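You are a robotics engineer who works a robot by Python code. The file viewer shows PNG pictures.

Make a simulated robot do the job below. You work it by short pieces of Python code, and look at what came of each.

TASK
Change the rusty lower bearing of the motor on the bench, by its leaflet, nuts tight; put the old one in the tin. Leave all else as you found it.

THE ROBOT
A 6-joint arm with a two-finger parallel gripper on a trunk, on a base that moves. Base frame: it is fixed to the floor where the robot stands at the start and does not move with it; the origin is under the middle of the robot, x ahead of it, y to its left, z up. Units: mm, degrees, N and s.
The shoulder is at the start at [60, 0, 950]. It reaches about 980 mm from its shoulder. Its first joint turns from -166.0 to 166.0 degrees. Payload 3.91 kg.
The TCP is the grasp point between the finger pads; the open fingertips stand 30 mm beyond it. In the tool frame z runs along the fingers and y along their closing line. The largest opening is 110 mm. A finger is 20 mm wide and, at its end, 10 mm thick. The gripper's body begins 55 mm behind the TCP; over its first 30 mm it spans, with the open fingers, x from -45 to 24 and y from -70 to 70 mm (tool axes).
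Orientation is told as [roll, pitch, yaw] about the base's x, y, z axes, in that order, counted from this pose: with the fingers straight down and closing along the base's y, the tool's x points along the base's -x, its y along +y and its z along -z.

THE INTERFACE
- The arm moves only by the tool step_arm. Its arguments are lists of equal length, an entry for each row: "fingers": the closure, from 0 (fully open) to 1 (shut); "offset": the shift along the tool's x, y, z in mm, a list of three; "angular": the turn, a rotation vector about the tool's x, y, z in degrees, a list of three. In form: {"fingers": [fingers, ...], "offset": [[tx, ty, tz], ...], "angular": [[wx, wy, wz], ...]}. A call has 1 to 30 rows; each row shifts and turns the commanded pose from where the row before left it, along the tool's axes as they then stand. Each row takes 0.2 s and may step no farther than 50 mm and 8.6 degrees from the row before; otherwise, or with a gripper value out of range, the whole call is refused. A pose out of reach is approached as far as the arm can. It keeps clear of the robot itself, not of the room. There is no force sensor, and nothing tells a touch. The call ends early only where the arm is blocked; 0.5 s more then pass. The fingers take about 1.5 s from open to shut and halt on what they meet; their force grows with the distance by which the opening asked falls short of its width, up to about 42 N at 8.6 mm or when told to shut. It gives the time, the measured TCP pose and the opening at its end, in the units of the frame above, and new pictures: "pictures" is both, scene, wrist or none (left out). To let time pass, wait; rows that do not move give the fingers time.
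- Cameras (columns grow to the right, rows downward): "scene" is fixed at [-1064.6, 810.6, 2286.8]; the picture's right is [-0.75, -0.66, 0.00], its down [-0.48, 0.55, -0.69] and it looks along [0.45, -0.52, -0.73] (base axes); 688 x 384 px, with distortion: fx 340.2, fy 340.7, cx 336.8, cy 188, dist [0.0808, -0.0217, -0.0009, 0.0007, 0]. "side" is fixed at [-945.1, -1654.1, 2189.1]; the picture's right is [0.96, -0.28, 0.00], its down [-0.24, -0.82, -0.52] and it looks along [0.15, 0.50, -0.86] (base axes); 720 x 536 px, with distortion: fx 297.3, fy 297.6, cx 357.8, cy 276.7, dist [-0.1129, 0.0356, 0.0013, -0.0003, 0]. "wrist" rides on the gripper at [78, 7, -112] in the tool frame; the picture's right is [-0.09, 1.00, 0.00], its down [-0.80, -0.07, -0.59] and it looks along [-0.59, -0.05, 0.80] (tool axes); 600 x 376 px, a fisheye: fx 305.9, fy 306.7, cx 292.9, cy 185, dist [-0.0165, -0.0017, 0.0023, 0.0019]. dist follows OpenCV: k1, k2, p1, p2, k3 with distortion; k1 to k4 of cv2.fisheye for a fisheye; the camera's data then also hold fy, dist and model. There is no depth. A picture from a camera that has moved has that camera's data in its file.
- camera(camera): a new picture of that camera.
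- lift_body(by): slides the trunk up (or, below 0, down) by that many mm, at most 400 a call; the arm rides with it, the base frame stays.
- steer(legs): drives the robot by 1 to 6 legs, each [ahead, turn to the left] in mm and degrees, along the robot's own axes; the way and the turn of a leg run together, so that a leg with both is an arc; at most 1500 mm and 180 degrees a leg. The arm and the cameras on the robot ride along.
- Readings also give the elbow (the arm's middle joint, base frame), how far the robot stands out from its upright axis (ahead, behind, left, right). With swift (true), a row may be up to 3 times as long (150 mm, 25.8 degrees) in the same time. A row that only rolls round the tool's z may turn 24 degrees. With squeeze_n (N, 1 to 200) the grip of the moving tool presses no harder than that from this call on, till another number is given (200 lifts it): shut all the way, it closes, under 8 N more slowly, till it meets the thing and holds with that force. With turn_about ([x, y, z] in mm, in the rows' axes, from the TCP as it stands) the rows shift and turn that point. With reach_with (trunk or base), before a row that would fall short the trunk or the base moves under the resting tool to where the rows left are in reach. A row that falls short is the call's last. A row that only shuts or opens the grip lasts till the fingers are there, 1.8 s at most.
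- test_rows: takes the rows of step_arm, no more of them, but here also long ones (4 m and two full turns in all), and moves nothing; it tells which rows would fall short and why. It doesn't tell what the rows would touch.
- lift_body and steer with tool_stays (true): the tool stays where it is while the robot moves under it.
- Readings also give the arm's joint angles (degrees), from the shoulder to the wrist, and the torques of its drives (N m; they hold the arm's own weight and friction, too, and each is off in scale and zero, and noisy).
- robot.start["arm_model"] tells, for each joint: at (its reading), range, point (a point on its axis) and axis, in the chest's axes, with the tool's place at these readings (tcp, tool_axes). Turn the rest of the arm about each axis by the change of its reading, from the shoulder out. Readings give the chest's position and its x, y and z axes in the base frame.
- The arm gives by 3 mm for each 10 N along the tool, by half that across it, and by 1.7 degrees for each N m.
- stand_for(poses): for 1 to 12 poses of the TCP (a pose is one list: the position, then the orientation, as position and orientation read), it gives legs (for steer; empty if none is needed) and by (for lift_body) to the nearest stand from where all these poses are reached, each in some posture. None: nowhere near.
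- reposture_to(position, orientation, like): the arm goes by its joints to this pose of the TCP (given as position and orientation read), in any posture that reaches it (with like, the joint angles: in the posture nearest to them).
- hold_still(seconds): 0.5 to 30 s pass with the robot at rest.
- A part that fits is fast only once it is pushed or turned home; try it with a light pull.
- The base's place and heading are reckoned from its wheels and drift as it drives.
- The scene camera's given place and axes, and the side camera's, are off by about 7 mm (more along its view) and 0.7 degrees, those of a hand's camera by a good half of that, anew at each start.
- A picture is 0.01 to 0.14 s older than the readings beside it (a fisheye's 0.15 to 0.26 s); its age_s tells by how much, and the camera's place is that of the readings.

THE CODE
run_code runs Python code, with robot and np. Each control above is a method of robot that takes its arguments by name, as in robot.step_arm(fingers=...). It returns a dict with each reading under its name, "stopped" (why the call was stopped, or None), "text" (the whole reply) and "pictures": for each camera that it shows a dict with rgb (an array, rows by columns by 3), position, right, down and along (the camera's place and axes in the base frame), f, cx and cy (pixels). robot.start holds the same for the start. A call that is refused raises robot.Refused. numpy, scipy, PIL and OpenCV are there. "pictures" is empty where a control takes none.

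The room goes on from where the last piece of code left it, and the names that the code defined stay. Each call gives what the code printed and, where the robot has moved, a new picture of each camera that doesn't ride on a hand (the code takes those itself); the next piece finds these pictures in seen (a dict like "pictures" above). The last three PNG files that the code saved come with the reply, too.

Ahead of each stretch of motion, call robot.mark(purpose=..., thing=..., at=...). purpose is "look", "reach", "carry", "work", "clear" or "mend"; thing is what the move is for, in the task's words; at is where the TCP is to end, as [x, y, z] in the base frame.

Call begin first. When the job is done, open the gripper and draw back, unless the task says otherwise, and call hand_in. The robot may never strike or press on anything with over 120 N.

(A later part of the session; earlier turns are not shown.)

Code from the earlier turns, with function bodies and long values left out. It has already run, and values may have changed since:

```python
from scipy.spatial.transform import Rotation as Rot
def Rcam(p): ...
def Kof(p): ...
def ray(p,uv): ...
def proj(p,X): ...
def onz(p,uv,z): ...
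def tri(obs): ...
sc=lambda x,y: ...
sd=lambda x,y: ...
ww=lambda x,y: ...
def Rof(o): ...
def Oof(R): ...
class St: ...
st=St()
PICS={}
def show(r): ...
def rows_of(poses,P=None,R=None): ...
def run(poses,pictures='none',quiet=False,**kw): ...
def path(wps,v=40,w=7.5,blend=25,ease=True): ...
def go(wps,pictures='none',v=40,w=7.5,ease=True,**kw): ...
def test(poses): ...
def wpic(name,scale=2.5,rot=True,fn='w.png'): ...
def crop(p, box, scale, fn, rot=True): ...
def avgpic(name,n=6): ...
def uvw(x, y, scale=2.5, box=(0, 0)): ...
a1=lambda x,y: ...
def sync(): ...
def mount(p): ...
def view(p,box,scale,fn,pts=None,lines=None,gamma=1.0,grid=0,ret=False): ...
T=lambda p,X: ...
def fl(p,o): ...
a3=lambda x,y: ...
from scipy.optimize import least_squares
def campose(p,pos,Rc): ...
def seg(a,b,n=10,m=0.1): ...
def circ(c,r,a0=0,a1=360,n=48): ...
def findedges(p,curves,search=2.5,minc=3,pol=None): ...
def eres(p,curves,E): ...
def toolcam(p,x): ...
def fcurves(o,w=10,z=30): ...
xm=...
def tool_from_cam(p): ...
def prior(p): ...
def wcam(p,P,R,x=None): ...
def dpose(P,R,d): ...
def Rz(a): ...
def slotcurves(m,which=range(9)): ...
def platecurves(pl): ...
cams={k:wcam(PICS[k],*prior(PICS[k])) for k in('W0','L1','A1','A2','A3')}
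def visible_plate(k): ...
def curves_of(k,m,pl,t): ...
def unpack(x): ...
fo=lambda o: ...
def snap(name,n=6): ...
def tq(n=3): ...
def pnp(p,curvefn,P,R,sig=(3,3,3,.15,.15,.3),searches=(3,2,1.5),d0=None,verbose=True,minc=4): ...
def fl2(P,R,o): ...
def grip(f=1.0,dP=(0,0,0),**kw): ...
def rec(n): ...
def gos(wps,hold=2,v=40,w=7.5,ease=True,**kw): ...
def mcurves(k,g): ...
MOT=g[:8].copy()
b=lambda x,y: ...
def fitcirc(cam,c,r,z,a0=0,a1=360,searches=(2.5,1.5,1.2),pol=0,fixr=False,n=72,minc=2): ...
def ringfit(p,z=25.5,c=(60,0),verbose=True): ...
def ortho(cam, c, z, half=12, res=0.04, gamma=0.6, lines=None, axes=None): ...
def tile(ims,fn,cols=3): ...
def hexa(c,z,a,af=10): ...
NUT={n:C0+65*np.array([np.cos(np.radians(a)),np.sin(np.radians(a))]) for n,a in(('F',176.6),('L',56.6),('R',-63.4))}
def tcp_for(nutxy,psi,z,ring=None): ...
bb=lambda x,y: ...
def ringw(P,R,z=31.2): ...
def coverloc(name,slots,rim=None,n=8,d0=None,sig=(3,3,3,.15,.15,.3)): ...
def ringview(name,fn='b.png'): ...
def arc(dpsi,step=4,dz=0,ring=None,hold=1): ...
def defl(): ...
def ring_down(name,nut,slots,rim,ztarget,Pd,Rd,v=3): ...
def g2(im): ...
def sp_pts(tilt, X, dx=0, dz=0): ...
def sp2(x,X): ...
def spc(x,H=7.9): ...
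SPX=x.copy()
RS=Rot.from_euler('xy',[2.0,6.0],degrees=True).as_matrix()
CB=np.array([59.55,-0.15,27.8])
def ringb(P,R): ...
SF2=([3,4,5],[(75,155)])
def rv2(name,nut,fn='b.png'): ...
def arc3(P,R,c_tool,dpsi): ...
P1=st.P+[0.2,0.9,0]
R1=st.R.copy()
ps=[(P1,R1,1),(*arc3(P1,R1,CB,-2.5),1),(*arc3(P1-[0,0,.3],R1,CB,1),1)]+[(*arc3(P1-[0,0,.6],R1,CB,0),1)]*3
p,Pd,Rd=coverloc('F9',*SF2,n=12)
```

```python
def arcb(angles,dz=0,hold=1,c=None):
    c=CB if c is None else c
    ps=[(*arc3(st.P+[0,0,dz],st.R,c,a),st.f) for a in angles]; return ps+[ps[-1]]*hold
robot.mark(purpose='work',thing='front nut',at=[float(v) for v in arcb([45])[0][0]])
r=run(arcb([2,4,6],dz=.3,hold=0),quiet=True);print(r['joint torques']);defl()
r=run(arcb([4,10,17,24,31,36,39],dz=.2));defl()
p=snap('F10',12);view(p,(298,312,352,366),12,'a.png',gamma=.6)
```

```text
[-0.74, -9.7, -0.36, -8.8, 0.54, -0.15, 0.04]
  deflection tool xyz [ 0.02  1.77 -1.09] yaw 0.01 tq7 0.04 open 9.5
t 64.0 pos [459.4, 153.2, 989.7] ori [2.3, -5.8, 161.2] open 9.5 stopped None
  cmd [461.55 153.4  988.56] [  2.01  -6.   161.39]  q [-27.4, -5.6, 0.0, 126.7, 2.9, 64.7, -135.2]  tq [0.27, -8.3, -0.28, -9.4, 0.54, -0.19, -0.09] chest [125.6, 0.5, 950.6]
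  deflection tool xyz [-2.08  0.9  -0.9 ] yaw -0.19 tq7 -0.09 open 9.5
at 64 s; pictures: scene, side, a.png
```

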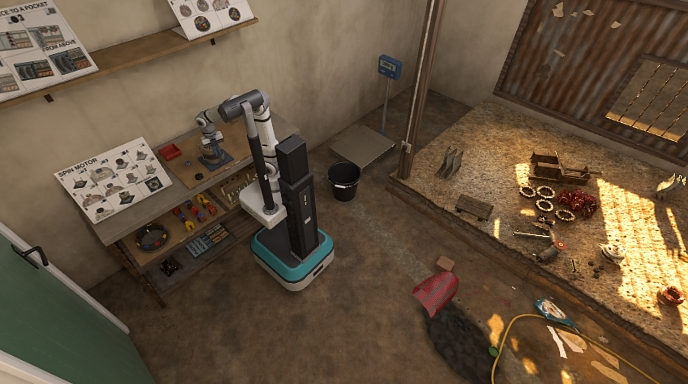

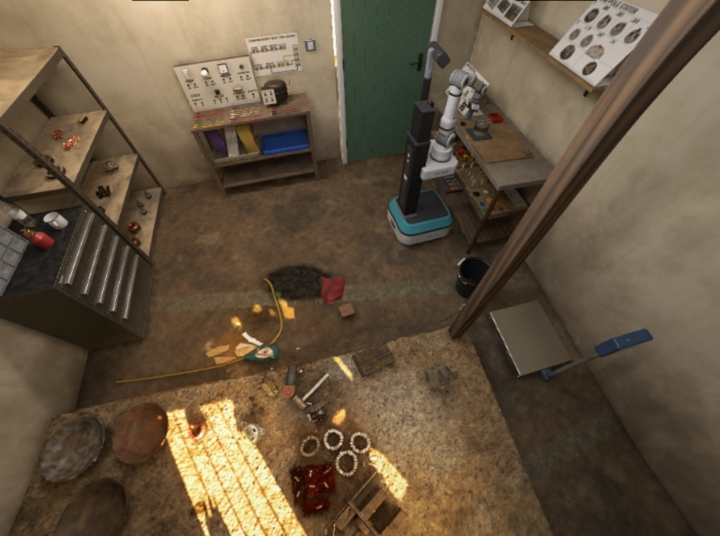

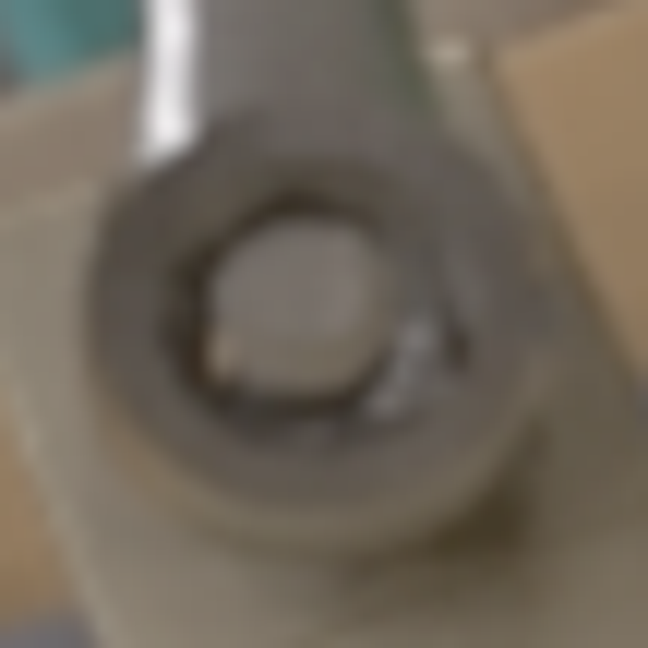

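```python
Rh=Rof([0,0,-71.1])@RS.T; oh=Oof(Rh); Ph=np.array([775.7,115.1,830.6])-Rh@CB+[0.6,-0.3,-0.5]; print(Ph,oh)
robot.mark(purpose='carry',thing='spanner',at=[float(v) for v in Ph])
o=Oof(st.R)
r=gos([(st.P+[-.6,0,14],None,1,6),([520,160,1035],[o[0],o[1],115],1),([720,85,1020],[o[0],o[1],-25],1),(Ph+[0,0,50],oh,1),(Ph+[0,0,12],oh,1,16)],w=8.2)
p=snap('G1',8)
tc=toolcam(p,xm)
tile([view(tc,(298,312,352,366),11,None,gamma=.7,ret=True,lines=spc(SPX)),g2(view(p,(298,135,324,195),10,None,ret=True))],'b.png')
```

```text
[793.57  61.18 863.96] [  2.01  -6.   -71.31]
t 71.9 pos [792.7, 61.1, 877.2] ori [2.1, -6.2, -70.9] open 9.5 stopped None
  cmd [793.57  61.18 875.96] [  2.01  -6.   -71.31]  q [-7.6, 36.4, 0.0, 86.4, -6.8, 54.1, 82.3]  tq [0.25, -27.52, -0.16, -8.71, -0.05, -0.02, 0.0] chest [125.8, 0.6, 950.6]
at 72 s; pictures: scene, side, b.png
```

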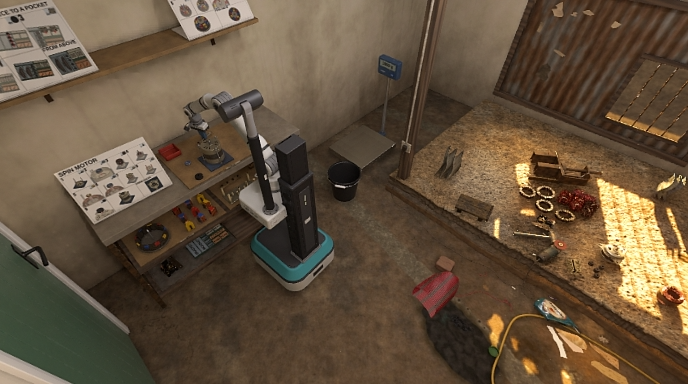

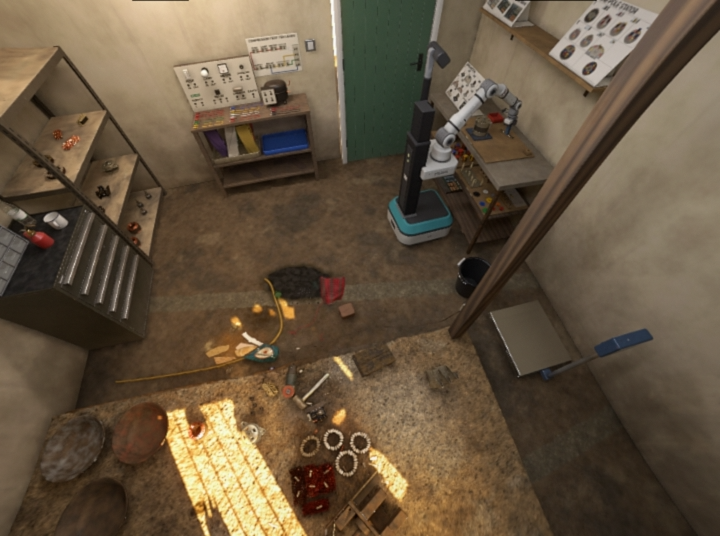

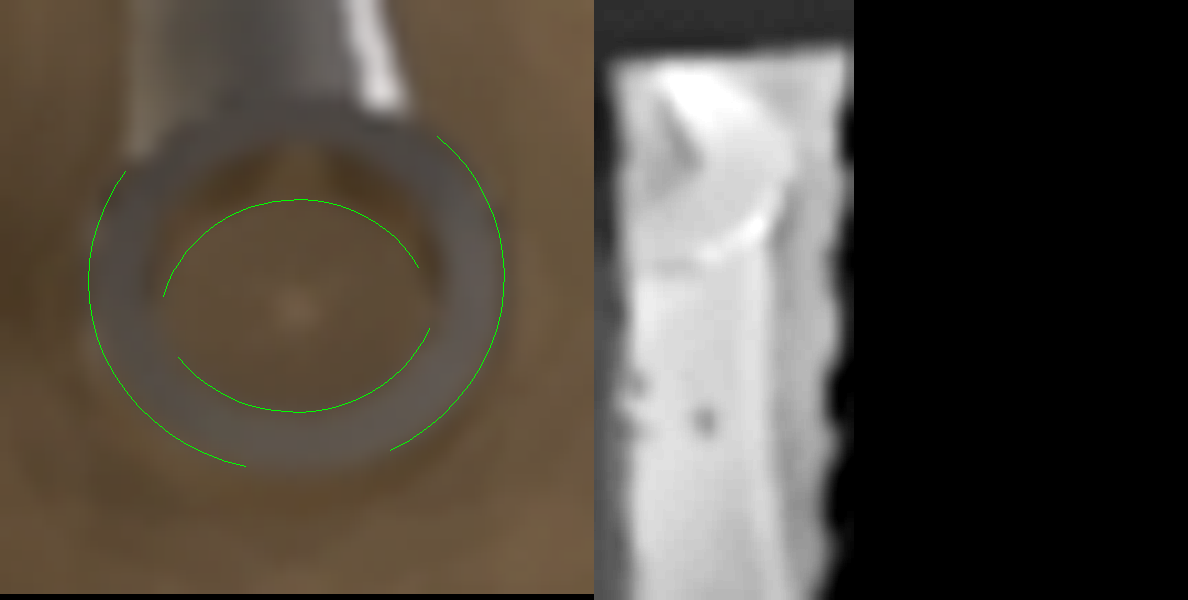

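```python
# refine mount x,y (z from the two touches) and the cover's place in the readings' frame
vs={'B2':([4,5,6,7],None),'B3':([3,4,5,6,7,8],None),'D1':([3,4,6,7,8],(195,275)),'D2':([6,7,8],(195,275)),'D3':([6,7,8],(195,275)),'D4':([6,7,8],(200,275)),'E1':([0,1,2],(-45,35)),'E2':([0,1,2],(-45,35)),'E3':([0,1,2],(-45,35)),'F1':([1,2,3,4,5],None),'F2':([1,2,3,4,5],None),'F3':([1,2,3,4,5],None),'F5':([3,4,5],None),'F6':([3,4,5],None),'F7':([3,4,5],None),'F9':([3,4,5],None)}
def cvs(k,m,Rr): 
    s,rim=vs[k]; return slotcurves(m,s)+([circ([m[0],m[1],m[2]-.5],Rr,*rim,30)] if rim else [])
Es={k:findedges(cams[k],cvs(k,MOT,55.4),search=1.5,minc=4) for k in vs}
pri={k:prior(PICS[k]) for k in vs}; ks=list(vs)
xm_old=xm.copy(); MOT_old=MOT.copy()
def up(x): 
    mm=xm_old.copy(); mm[[0,1,3,4,5]]=x[9:14]; mm[2]=xm_old[2]-2.1; return x[:8],x[8],mm
def res(x):
    m,Rr,mm=up(x); r=[]
    for i,k in enumerate(ks):
        d=x[14+6*i:20+6*i]; r+=[eres(wcam(PICS[k],*dpose(*pri[k],d),mm),cvs(k,m,Rr),Es[k])/.5,d/[.6,.6,.6,.08,.08,.1]]
    r.append((x[9:14]-xm_old[[0,1,3,4,5]]-[1.05,0,0,0,0])/[1,.5,.2,.2,.3]); r.append([(m[2]-957.3)/.3,(m[4]-MOT_old[4])/.1,(m[5]-MOT_old[5])/.15])
    return np.concatenate(r)
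x0=np.r_[MOT+[0,0,2.1,0,0,0,0,0],55.4,xm[[0,1,3,4,5]]+[1.05,0,0,0,0],np.zeros(6*len(ks))]
f=least_squares(res,x0,loss='soft_l1',max_nfev=15);m,Rr,mm=up(f.x);print(m,Rr,mm,xm_old);print(f.x[14:].reshape(-1,6))
for i,k in enumerate(ks): print(k,pri[k][0]+f.x[14+6*i:17+6*i]-PICS[k]['cmdP'],end='; ')
robot.mark(purpose='carry',thing='spanner',at=[float(v) for v in Ph])
r=gos([(Ph+[0,0,-0.8],None,1,6)],hold=1)
robot.mark(purpose='clear',thing='spanner',at=[float(v) for v in Ph+[0,0,30]])
r=grip(fo(26))
p=snap('G2',4);view(p,(230,130,400,376),3,'a.png',gamma=.7)
```

```text
[579.32 129.14 956.68  -3.28  26.98  45.7    5.83  24.  ] 55.38030716688533 [ 1.22  2.04  1.46  0.22 -0.21  0.03] [ 1.05  2.18  3.56  0.23 -0.05 -0.01]
[[ 0.66 -0.2  -0.31  0.01 -0.01 -0.02]
 [ 0.45  0.53 -0.09  0.01 -0.01  0.04]
 [-0.27  0.16  0.36  0.02 -0.02 -0.04]
 [ 0.14 -0.44 -0.49 -0.02 -0.03 -0.06]
 [-0.08 -0.42 -0.03 -0.01 -0.02 -0.07]
 [-0.36  0.71  0.29 -0.13  0.02 -0.02]
 [-0.1  -0.02  0.04 -0.01 -0.    0.1 ]
 [-0.3  -0.21  0.31 -0.02 -0.    0.06]
 [-0.3   0.05  0.57 -0.03 -0.    0.06]
 [ 0.11 -0.01  1.01 -0.01 -0.02  0.01]
 [ 0.63  0.41  0.    0.01  0.01 -0.01]
 [-0.45  0.61  0.27 -0.01 -0.   -0.01]
 [ 0.41 -0.44  0.07 -0.01 -0.01  0.  ]
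 [-0.59  0.39 -0.05  0.    0.01  0.  ]
 [-0.21 -0.08  0.03 -0.   -0.    0.01]
 [ 0.45 -0.83 -0.76 -0.01  0.01  0.08]]
B2 [-1.84  1.32  2.98]; B3 [-0.8   1.12 -0.1 ]; D1 [-0.49  0.55  0.9 ]; D2 [-0.22  0.98  0.93]; D3 [-0.47  0.84  2.04]; D4 [-0.58  1.18  1.64]; E1 [-1.49  1.86  1.41]; E2 [-1.68  1.18  0.7 ]; E3 [-1.87  0.97  1.25]; F1 [-0.89 -0.32  0.72]; F2 [-1.05 -0.11  0.57]; F3 [-1.68 -0.41  1.64]; F5 [-0.17 -0.56  1.  ]; F6 [-0.64 -0.34 -0.62]; F7 [-0.83 -0.82  1.1 ]; F9 [-0.81 -1.13  0.09]; t 73.1 pos [792.7, 62.4, 865.1] ori [2.1, -6.3, -71.0] open 9.5 stopped None
  cmd [793.57  61.18 863.16] [  2.01  -6.   -71.31]  q [-7.7, 37.2, 0.0, 87.1, -7.2, 52.7, 82.8]  tq [0.92, -25.63, -0.22, -8.49, 0.11, -0.15, 0.02] chest [125.7, 0.7, 950.7]
t 73.9 pos [794.0, 61.8, 864.1] ori [2.1, -6.2, -71.0] open 25.5 stopped None
  cmd [793.57  61.18 863.16] [  2.01  -6.   -71.31]  q [-7.7, 37.3, 0.0, 87.0, -7.2, 52.6, 82.9]  tq [0.76, -26.67, -0.05, -7.24, -0.05, 0.26, 0.05] chest [125.9, 0.7, 950.6]
at 74 s; pictures: scene, side, a.png
```

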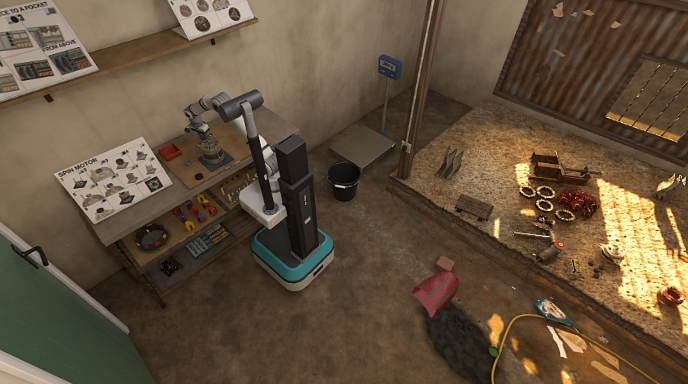

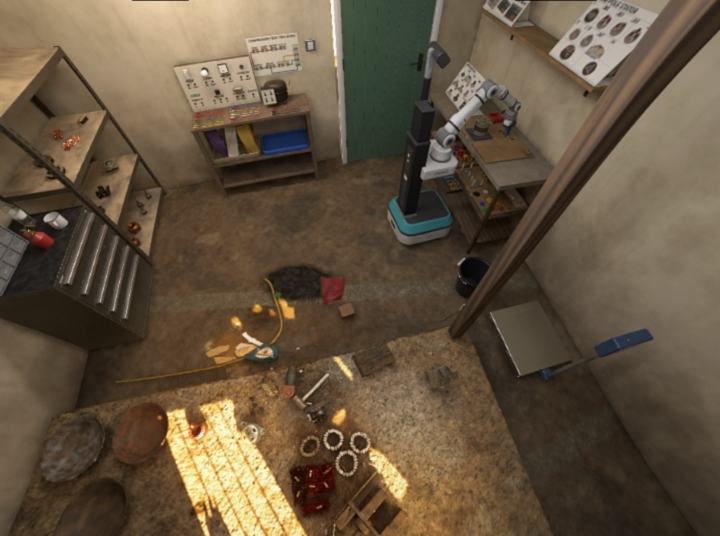

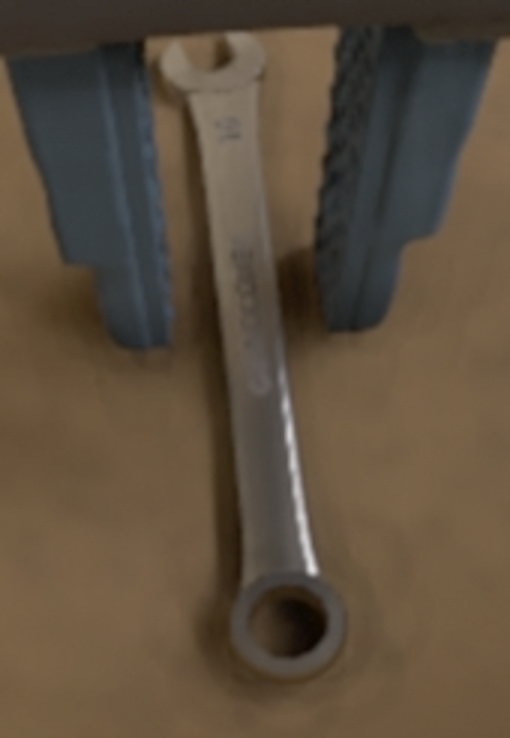

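```python
xm=mm.copy(); MOT=m.copy(); C0=MOT[:2].copy(); ZC=MOT[2]; ZM=832.1
NUT={n:C0+65*np.array([np.cos(np.radians(a)),np.sin(np.radians(a))]) for n,a in(('F',176.75),('L',56.75),('R',-63.25))}
def coverloc(name,slots,rim=None,n=8,d0=None,sig=(3,3,3,.1,.1,.3),verbose=True):
    p=snap(name,n);P,R=prior(p)
    C=slotcurves(MOT,slots)+([circ([*C0,ZC-.5],55.38,a,b,30) for a,b in rim] if rim else [])
    Pd,Rd=pnp(p,C,P,R,sig=sig,d0=d0,verbose=verbose); cams[name]=wcam(p,Pd,Rd); p['P']=Pd;p['R']=Rd
    return p,Pd,Rd
rec('spanner_rel')
Pt=np.r_[NUT['R'],1004]-[-0.6,0.9,0.8]
robot.mark(purpose='reach',thing='right nut',at=[float(v) for v in Pt-[0,0,15]])
r=gos([(st.P+[0,0,25],None,fo(26),20),([750,65,1000],[0,0,-90],fo(26)),(Pt+[15,0,18],[0,0,-123.4],fo(24)),(Pt,None,fo(24),12)])
p=snap('H1',12);P,R=prior(p)
view(wcam(p,P,R),(160,130,560,376),3.5,'a.png',gamma=.8,lines=slotcurves(MOT)+[hexa(NUT['R'],ZC+5,-3.3)])
```

```text
t 76.8 pos [607.4, 70.5, 1004.0] ori [0.3, 0.0, -123.4] open 24.6 stopped None
  cmd [ 609.18   70.2  1003.2 ] [   0.     0.  -123.4]  q [-9.5, 6.2, 0.0, 110.8, -0.1, 62.8, 132.9]  tq [0.07, -15.18, -0.02, -8.98, 0.08, -0.05, 0.05] chest [125.7, 0.6, 950.6]
at 77 s; pictures: scene, side, a.png
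```

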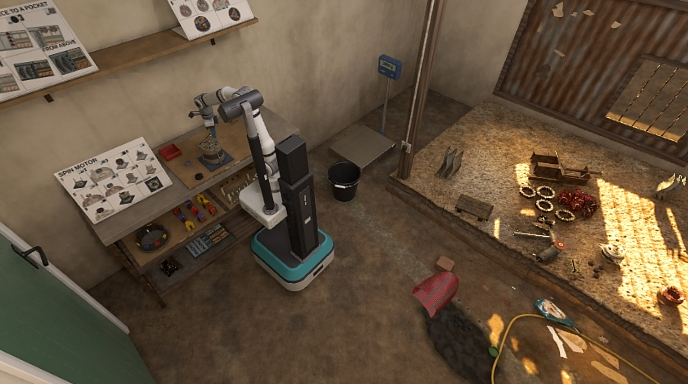

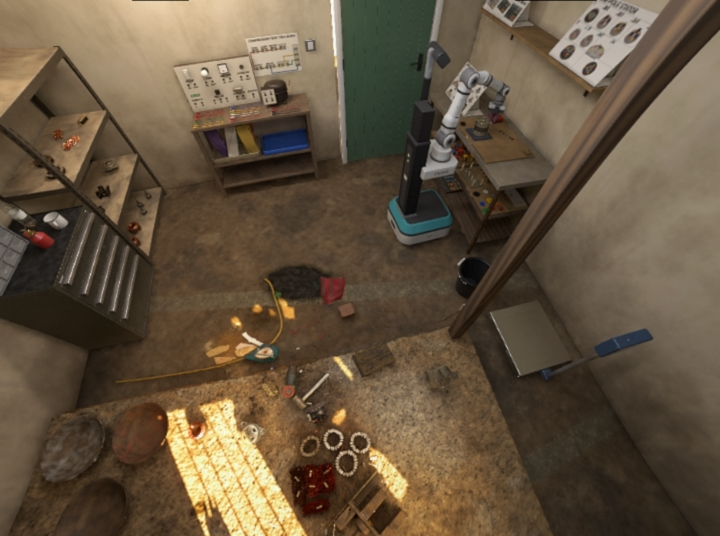

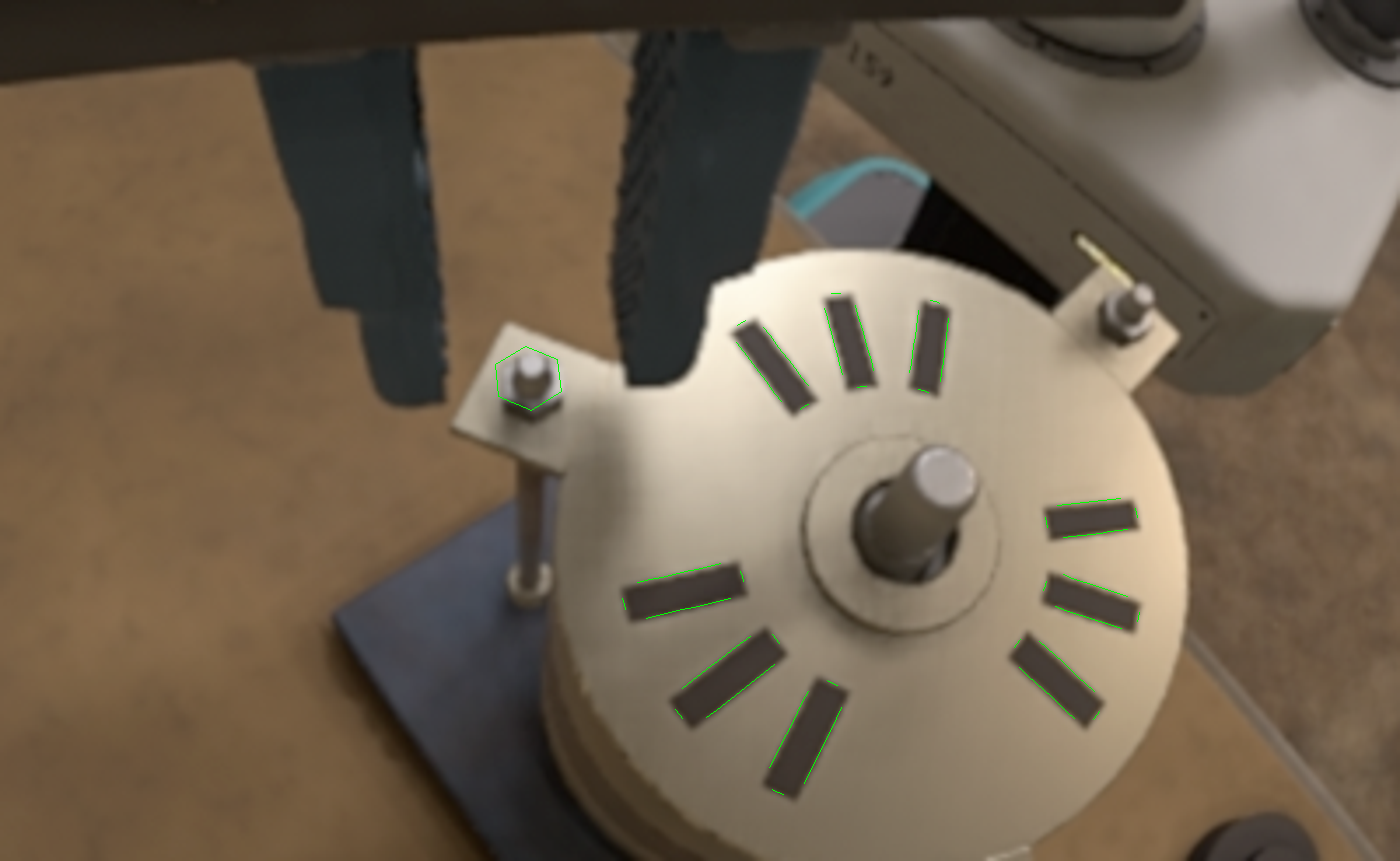

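```python
p,Pd,Rd=coverloc('H1',range(9))
def tip(P,R,z=28.): return P+R@[0,0,z]
e=tip(Pd,Rd)-np.r_[NUT['R'],ZC+3.3];print(e)
r=gos([(st.P-[e[0],e[1],4],None,fo(22),8),(st.P-e,None,fo(20),6)],hold=1,quiet=True)
r=grip(1.0)
p,Pd,Rd=coverloc('H2',range(9))
print(tip(Pd,Rd)-np.r_[NUT['R'],ZC],Pd-st.P)
view(cams['H2'],(260,180,360,280),9,'a.png',gamma=.7)
```

```text
pnp [ 608.7    71.06 1004.37] [   0.28    0.03 -123.32] d [ 0.21 -0.12  0.72 -0.02 -0.02  0.04] rms 0.12394933473789617 198
[ 0.24 -0.1  16.39]
t 78.7 pos [608.2, 71.3, 988.3] ori [0.1, 0.0, -123.3] open 9.3 stopped None
  cmd [608.93  70.3  986.81] [   0.     0.  -123.4]  q [-9.5, 7.2, 0.0, 112.4, -0.2, 60.3, 133.0]  tq [-0.12, -14.73, -0.23, -8.69, 0.15, 0.42, 0.1] chest [125.8, 0.6, 950.6]
pnp [608.61  71.31 987.17] [   0.15   -0.   -123.31] d [-0.41  0.25 -0.19 -0.05 -0.03 -0.02] rms 0.12383820624128844 198
[0.09 0.17 2.49] [-0.32  1.01  0.36]
at 79 s; pictures: scene, side, a.png
```

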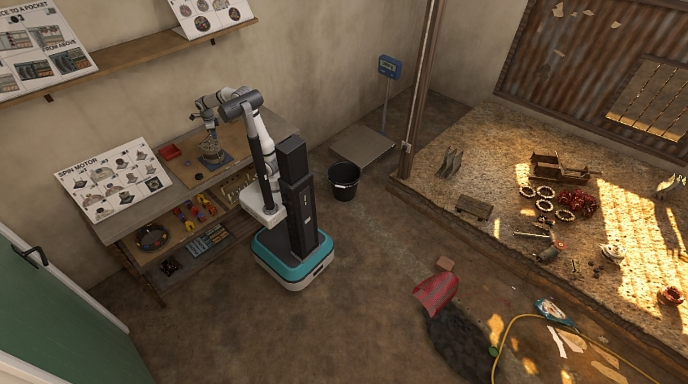

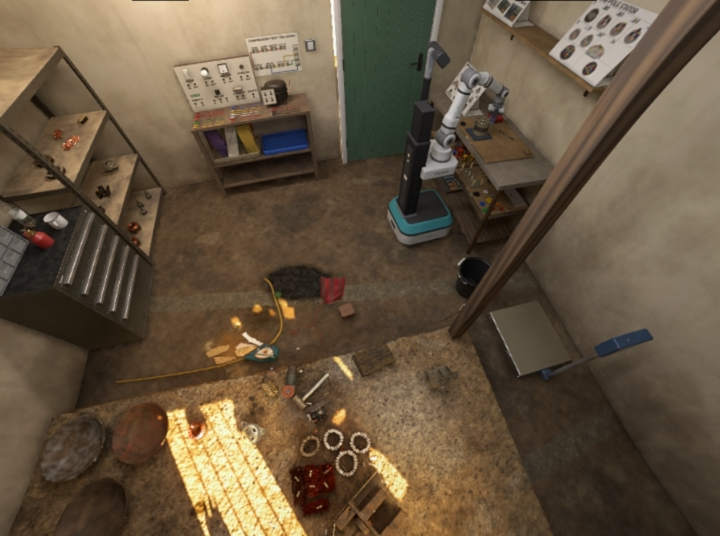

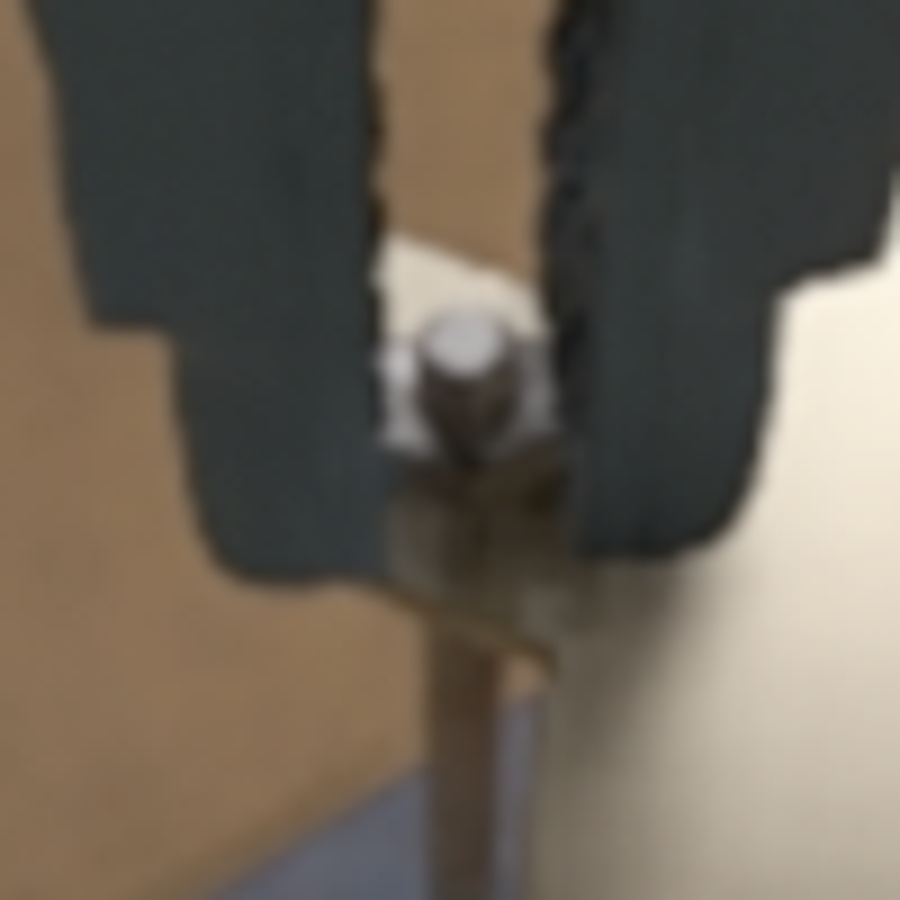

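```python
def rows_of(poses,P=None,R=None):
    P=st.P.copy() if P is None else P; R=st.R.copy() if R is None else R
    F=[];O=[];A=[]
    for (p,r,f) in poses:
        O.append([round(float(x),5)+0.0 for x in R.T@(p-P)]);A.append([round(float(x),5)+0.0 for x in Rot.from_matrix(R.T@r).as_rotvec(degrees=True)]);F.append(float(np.clip(f,0,1)))
        P=p;R=r
    return dict(fingers=F,offset=O,angular=A)
def spin_rows(P,R,f,deg,rise=0.0,first=10):
    # pure rolls about the tool's axis; the rise goes in the first, a middle and the last (short) rows
    s=np.sign(deg); rest=abs(deg)-16; n=int(np.ceil(rest/23.9)); steps=[8]+[rest/n]*n+[8]
    ps=[];a=0;z=0
    for i,d in enumerate(steps):
        a+=d*s
        if i==0 or i==len(steps)-1: z+=rise/2
        ps.append((P+[0,0,z],R@Rot.from_euler('z',-a,degrees=True).as_matrix(),f))
    return ps
robot.mark(purpose='work',thing='right nut',at=[float(v) for v in st.P+[0,0,1.5]])
ps=spin_rows(st.P,st.R,1.0,300,rise=1.6); ps+=[ps[-1]]*2
r=run(ps)
p=snap('H3',10);P,R=prior(p)
view(wcam(p,P,R),(60,130,560,376),2.8,'b.png',gamma=.8,lines=slotcurves(MOT))
view(p,(260,180,360,280),9,'a.png',gamma=.7)
```

```text
t 82.0 pos [608.1, 70.5, 988.3] ori [-0.1, 0.3, 177.1] open 9.3 stopped None
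  cmd [608.93  70.3  988.41] [  0.    0.  176.6]  q [-9.4, 7.0, 0.0, 112.4, 0.1, 60.2, -167.6]  tq [1.11, -16.46, -0.1, -8.13, -0.45, 0.63, 0.02] chest [126.0, 0.8, 950.6]
at 82 s; pictures: scene, side, b.png, a.png
```

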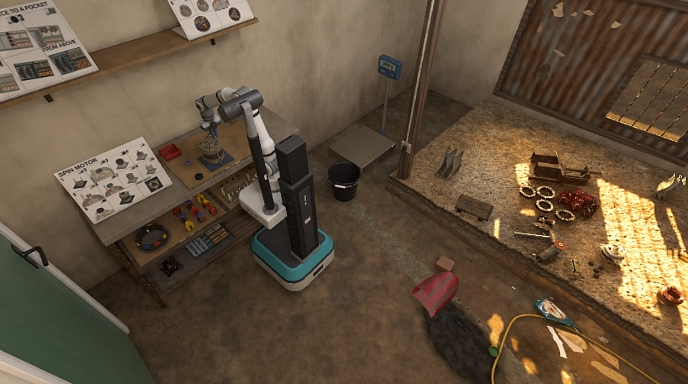

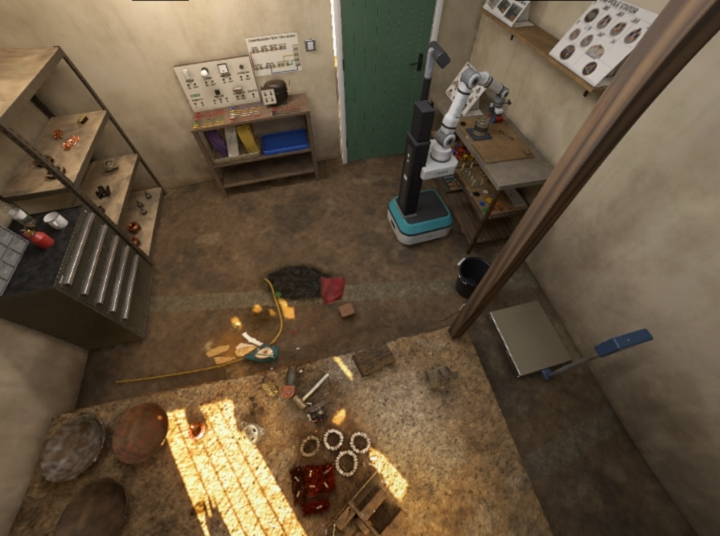

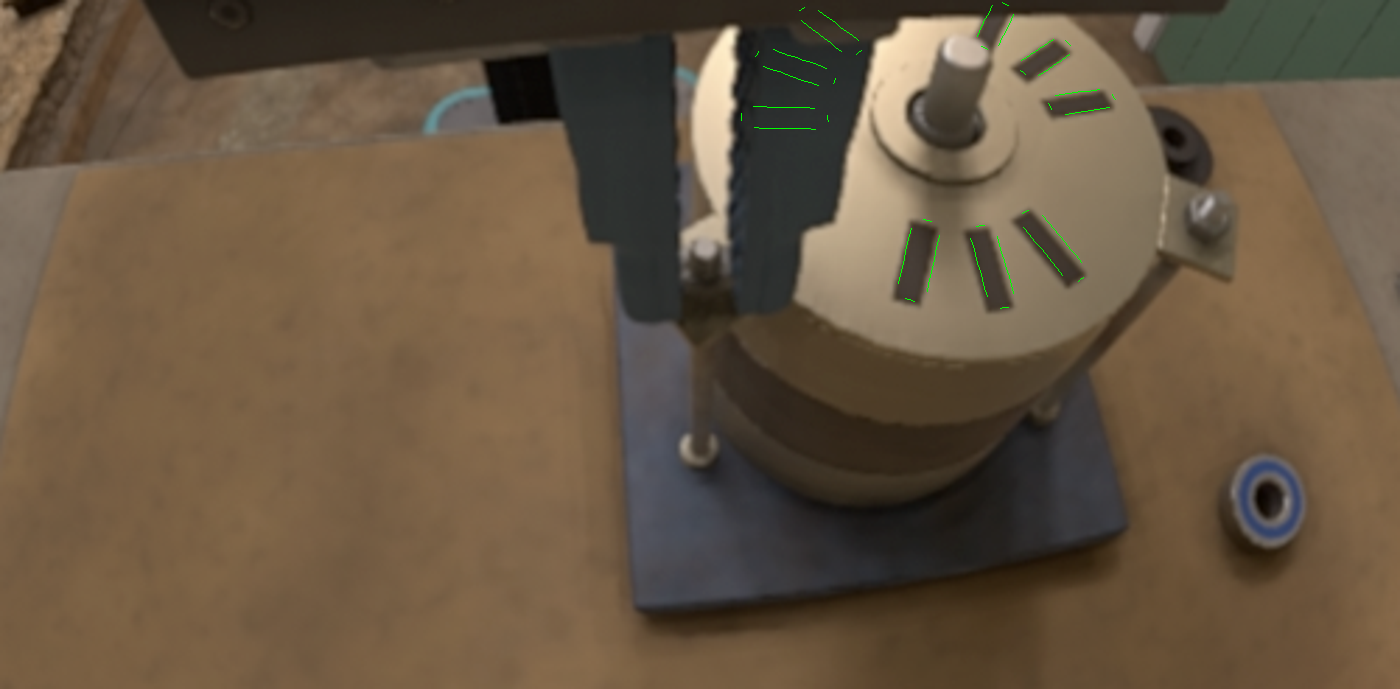

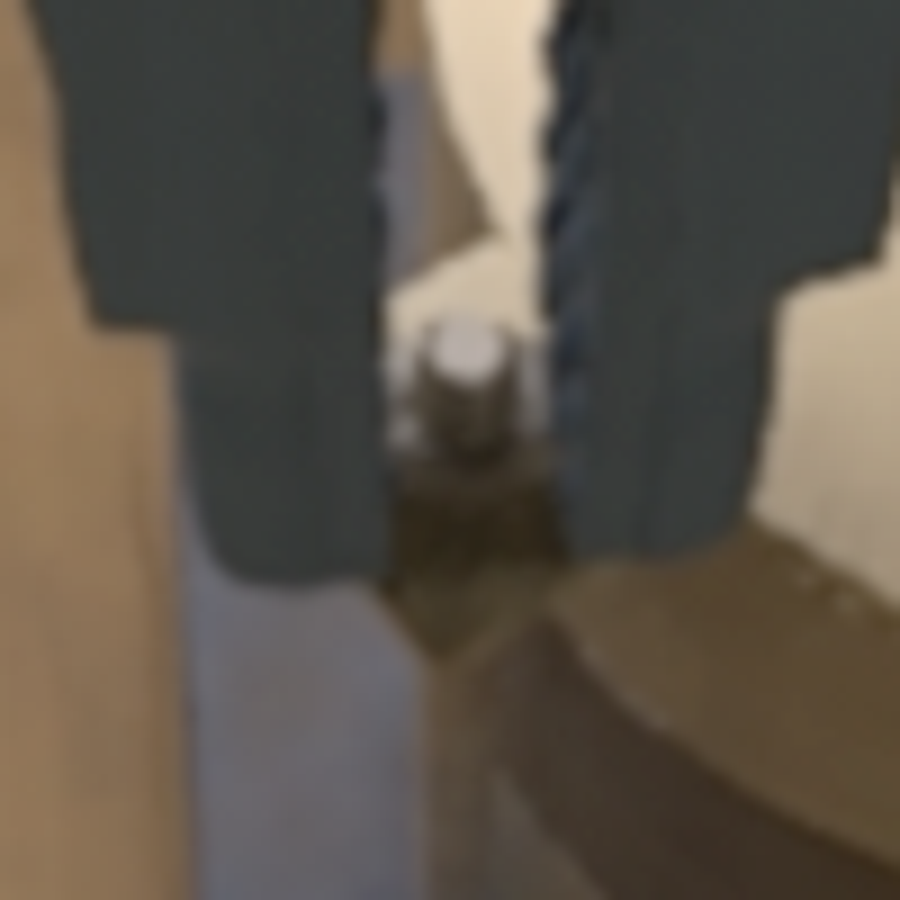

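```python
SR=[0,1,2,3,4]
p,Pd,Rd=coverloc('H3',SR);zprev=Pd[2];print(Pd-st.P)
def stroke(back,fwd,dz_back,rise,o=17,quiet=True):
    ps=[(st.P.copy(),st.R.copy(),fo(o))]
    ps+=spin_rows(st.P,st.R,fo(o),-back,rise=dz_back)
    ps.append(ps[-1]); ps.append((ps[-1][0],ps[-1][1],1.0))
    r=run(ps,quiet=True)
    if r['stopped']: return r
    o1=r['opening']
    ps=spin_rows(st.P,st.R,1.0,fwd,rise=rise); ps+=[ps[-1]]*2
    r=run(ps,quiet=True); print('open',o1,r['opening'],'pos',r['position'],'cmd z',round(st.P[2],2),'tq',r['joint torques'])
    return r
ims=[view(PICS['H3'],(290,195,335,250),8,None,gamma=.7,ret=True)]
for k in range(2):
    r=stroke(300,300,-0.6 if k==0 else -2.0,2.85)
    p,Pd,Rd=coverloc('H%d'%(4+k),SR,verbose=False);print('z',Pd[2],'rise',Pd[2]-zprev,'off',Pd-st.P);zprev=Pd[2]
    ims.append(view(p,(290,195,335,250),8,None,gamma=.7,ret=True))
    if (Pd-st.P)[2]>-0.2: break
tile(ims,'a.png',4)
```

```text
pnp [608.46  70.83 988.57] [ -0.12   0.28 176.79] d [-0.01  0.56  1.26  0.01  0.02 -0.26] rms 0.11671515759595427 110
[-0.47  0.54  0.15]
open 9.3 9.3 pos [607.3, 70.6, 989.1] cmd z 990.66 tq [1.76, -16.99, -0.21, -11.0, -0.45, -0.53, 0.0]
z 989.5123519029758 rise 0.9469901601530637 off [-1.12  0.71 -1.15]
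open 9.3 9.3 pos [606.8, 69.9, 990.8] cmd z 991.51 tq [1.83, -16.71, -0.28, -11.42, -0.66, -0.34, 0.02]
z 989.9651994295165 rise 0.45284752654072236 off [-1.23  0.86 -1.55]
at 97 s; pictures: scene, side, a.png
```

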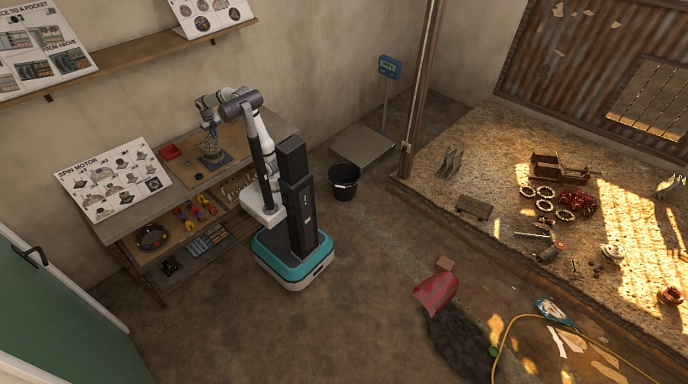

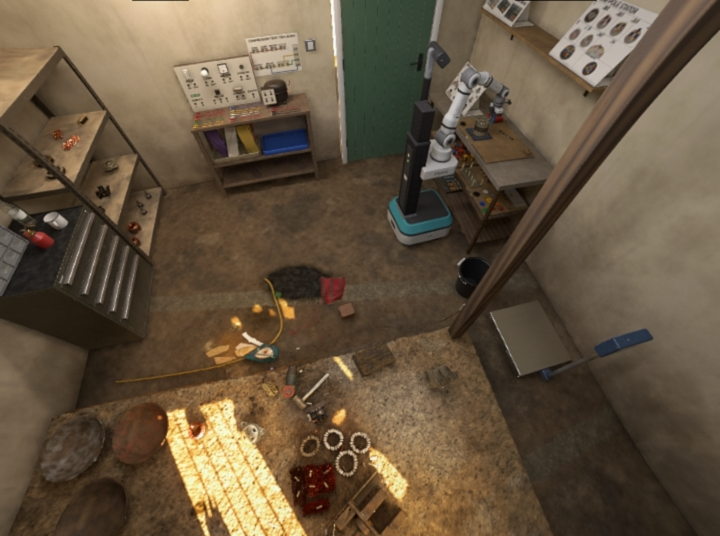

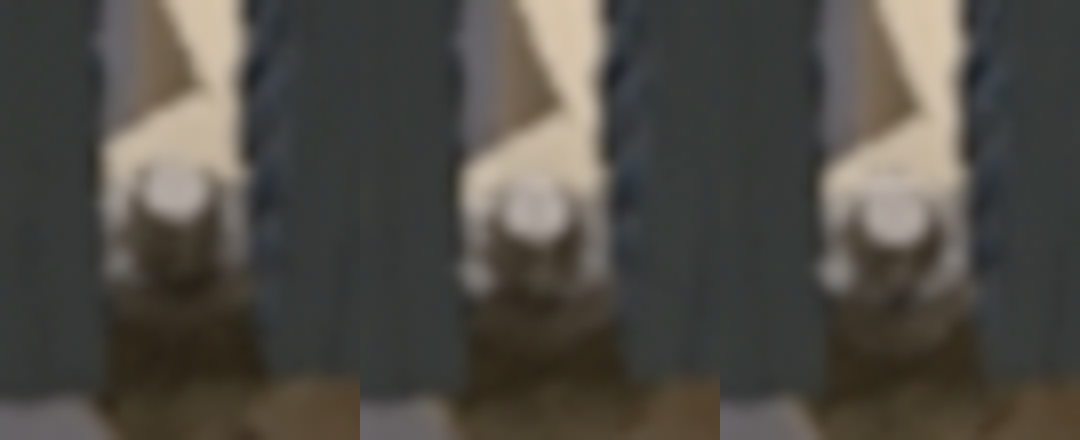

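```python
ims=[];TURN={'R':960}
for k in range(4):
    r=stroke(300,300,-2.0,2.85);TURN['R']+=300
    p,Pd,Rd=coverloc('H%d'%(6+k),SR,verbose=False);print(TURN,'z',Pd[2],'rise',Pd[2]-zprev,'off',Pd-st.P);zprev=Pd[2]
    ims.append(view(p,(290,195,335,250),8,None,gamma=.7,ret=True))
    if (Pd-st.P)[2]>-0.4: break
tile(ims,'a.png',4)
```

```text
open 9.3 9.3 pos [607.7, 71.2, 991.0] cmd z 992.36 tq [0.46, -17.73, -0.16, -10.87, 0.1, -0.15, 0.1]
{'R': 1260} z 990.7681117586646 rise 0.802912329148171 off [-0.81  0.71 -1.6 ]
open 9.4 9.3 pos [607.2, 71.6, 993.6] cmd z 993.21 tq [0.73, -14.82, -0.39, -8.91, 0.11, -0.08, 0.03]
{'R': 1560} z 993.4980667061452 rise 2.7299549474805644 off [-0.57  0.5   0.28]
at 113 s; pictures: scene, side, a.png
```

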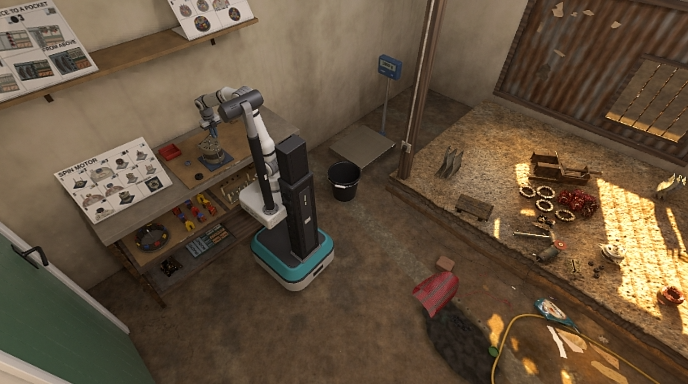

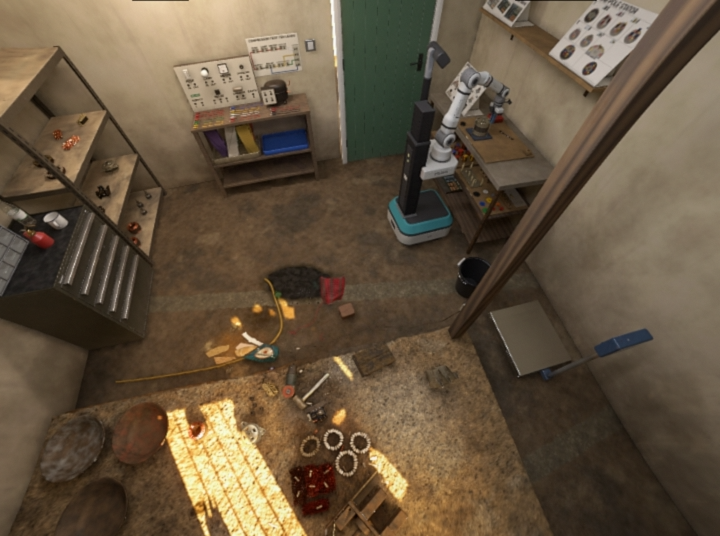

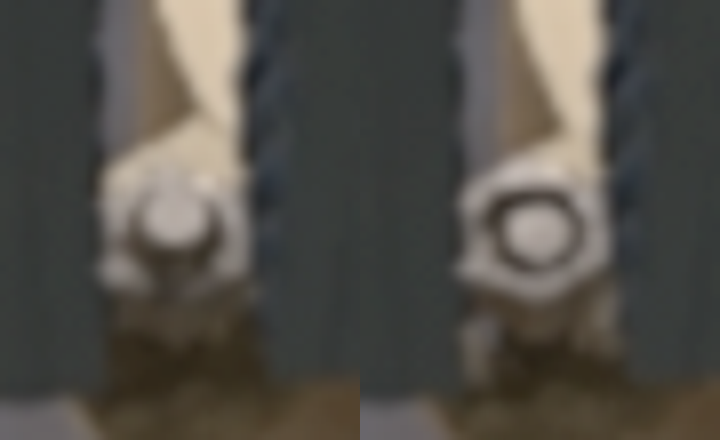

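```python
rec('nutR_free')
def pathu(wps,psi0,**kw):
    # like path, but with an unwrapped start yaw
    global Oof
    O=Oof
    def O2(R):
        o=O(R); o[2]=o[2]+360*round((psi0-o[2])/360); return o
    Oof=O2
    try: ps=path(wps,**kw)
    finally: Oof=O
    return ps
def gou(wps,hold=2,v=40,w=8.2,**kw):
    az=-st.last['joint angles'][0]; psi0=az-st.last['joint angles'][6]
    ps=pathu(wps,psi0,v=v,w=w); ps+=[ps[-1]]*hold
    return run(ps,**kw)
NS={'R':np.array([570.,285,861.5]),'L':np.array([597.,285,861.5]),'F':np.array([624.,285,861.5])}
robot.mark(purpose='carry',thing='right nut',at=NS['R'].tolist())
r=gou([(st.P+[0,0,10],None,1,6),([604,85,1030],[0,0,155],1),([575,270,1025],[0,0,40],1),(NS['R']+[0,0,80],[0,0,0],1),(NS['R']+[0,0,12],None,1,30),(NS['R'],None,1,7)],hold=1)
p=snap('I1',6)
robot.mark(purpose='clear',thing='right nut',at=(NS['R']+[0,0,30]).tolist())
r=grip(fo(20)); p=snap('I2',6)
tile([view(PICS[k],(275,185,350,270),8,None,gamma=.7,ret=True) for k in('I1','I2')],'a.png')
```

```text
t 119.3 pos [567.3, 284.8, 861.6] ori [-0.1, -0.1, 0.2] open 9.3 stopped None
  cmd [570.  285.  861.5] [0. 0. 0.]  q [-36.6, 22.9, 0.0, 112.4, -0.1, 44.8, 36.3]  tq [0.53, -20.69, -0.11, -7.1, 0.1, -0.05, 0.04] chest [125.8, 0.7, 950.7]
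t 120.1 pos [567.1, 284.5, 861.3] ori [-0.1, -0.1, 0.2] open 19.6 stopped None
  cmd [570.  285.  861.5] [0. 0. 0.]  q [-36.6, 22.8, 0.0, 112.5, -0.1, 44.7, 36.3]  tq [0.05, -20.74, -0.3, -7.59, 0.01, 0.04, 0.04] chest [125.7, 0.6, 950.6]
at 120 s; pictures: scene, side, a.png
```

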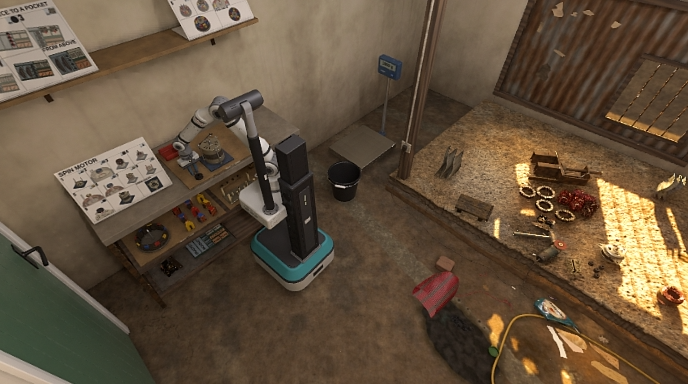

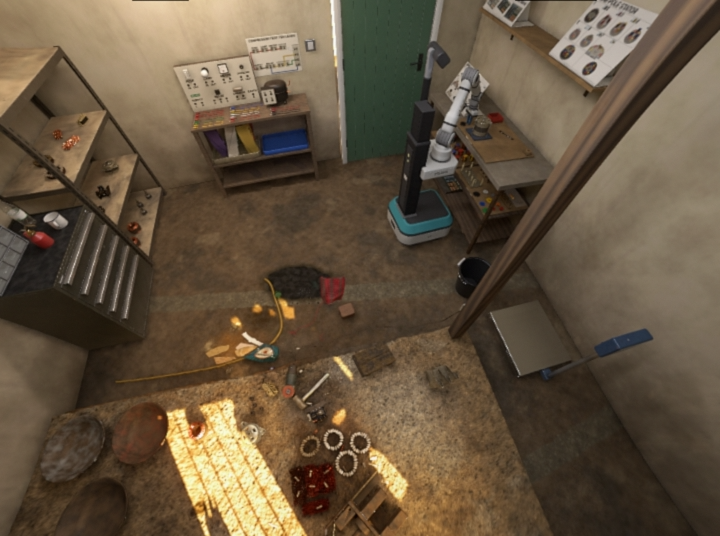

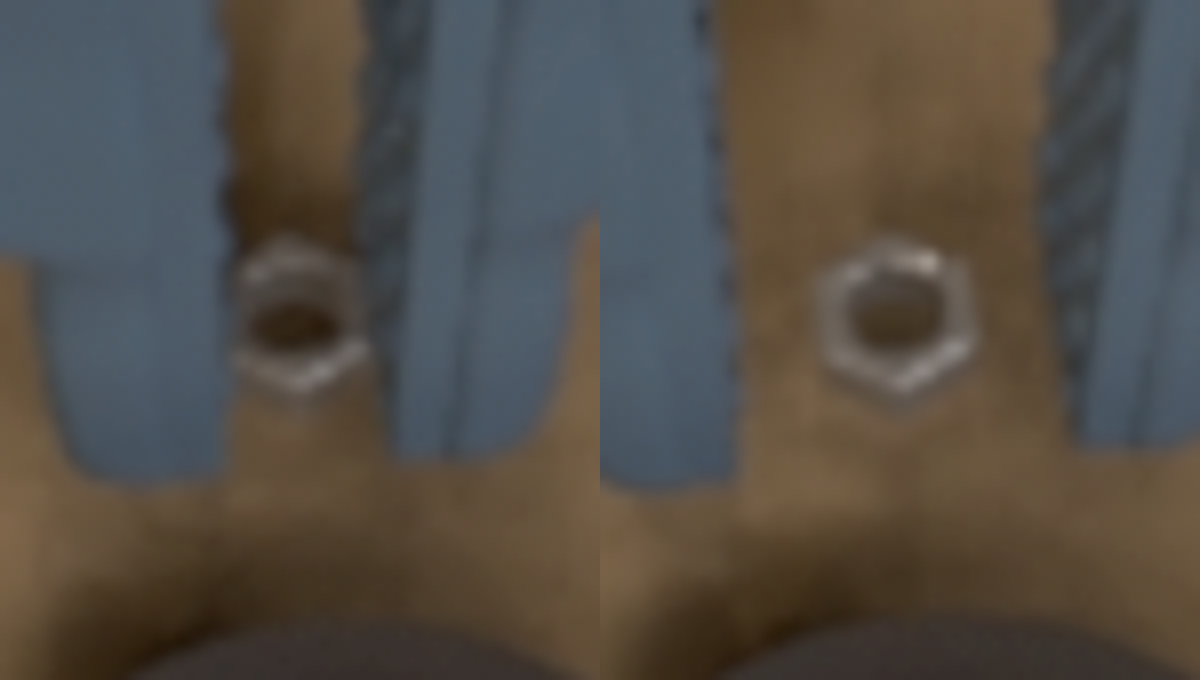

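```python
Pt=np.r_[NUT['L'],1002]-[-1.2,1.0,0.8]
robot.mark(purpose='reach',thing='left nut',at=[float(v) for v in Pt-[0,0,14]])
r=gou([(st.P+[0,0,30],None,fo(20),20),([580,270,990],[0,0,-25],fo(20)),(Pt+[-3,8,22],[0,0,-125],fo(20)),(Pt,[0,0,-140],fo(20),12)])
p=snap('J1',12);P,R=prior(p)
view(wcam(p,P,R),(100,130,500,376),3.5,'a.png',gamma=.8,lines=slotcurves(MOT)+[hexa(NUT['L'],ZC+5,40)])
```

```text
t 124.6 pos [615.0, 181.4, 1002.0] ori [0.0, 0.2, -139.9] open 19.6 stopped None
  cmd [ 616.16  182.5  1001.2 ] [   0.    0. -140.]  q [-23.0, 11.3, 0.0, 104.5, 0.0, 63.9, 162.8]  tq [0.77, -16.62, -0.09, -9.29, 0.12, -0.1, 0.07] chest [125.7, 0.7, 950.6]
at 125 s; pictures: scene, side, a.png
```

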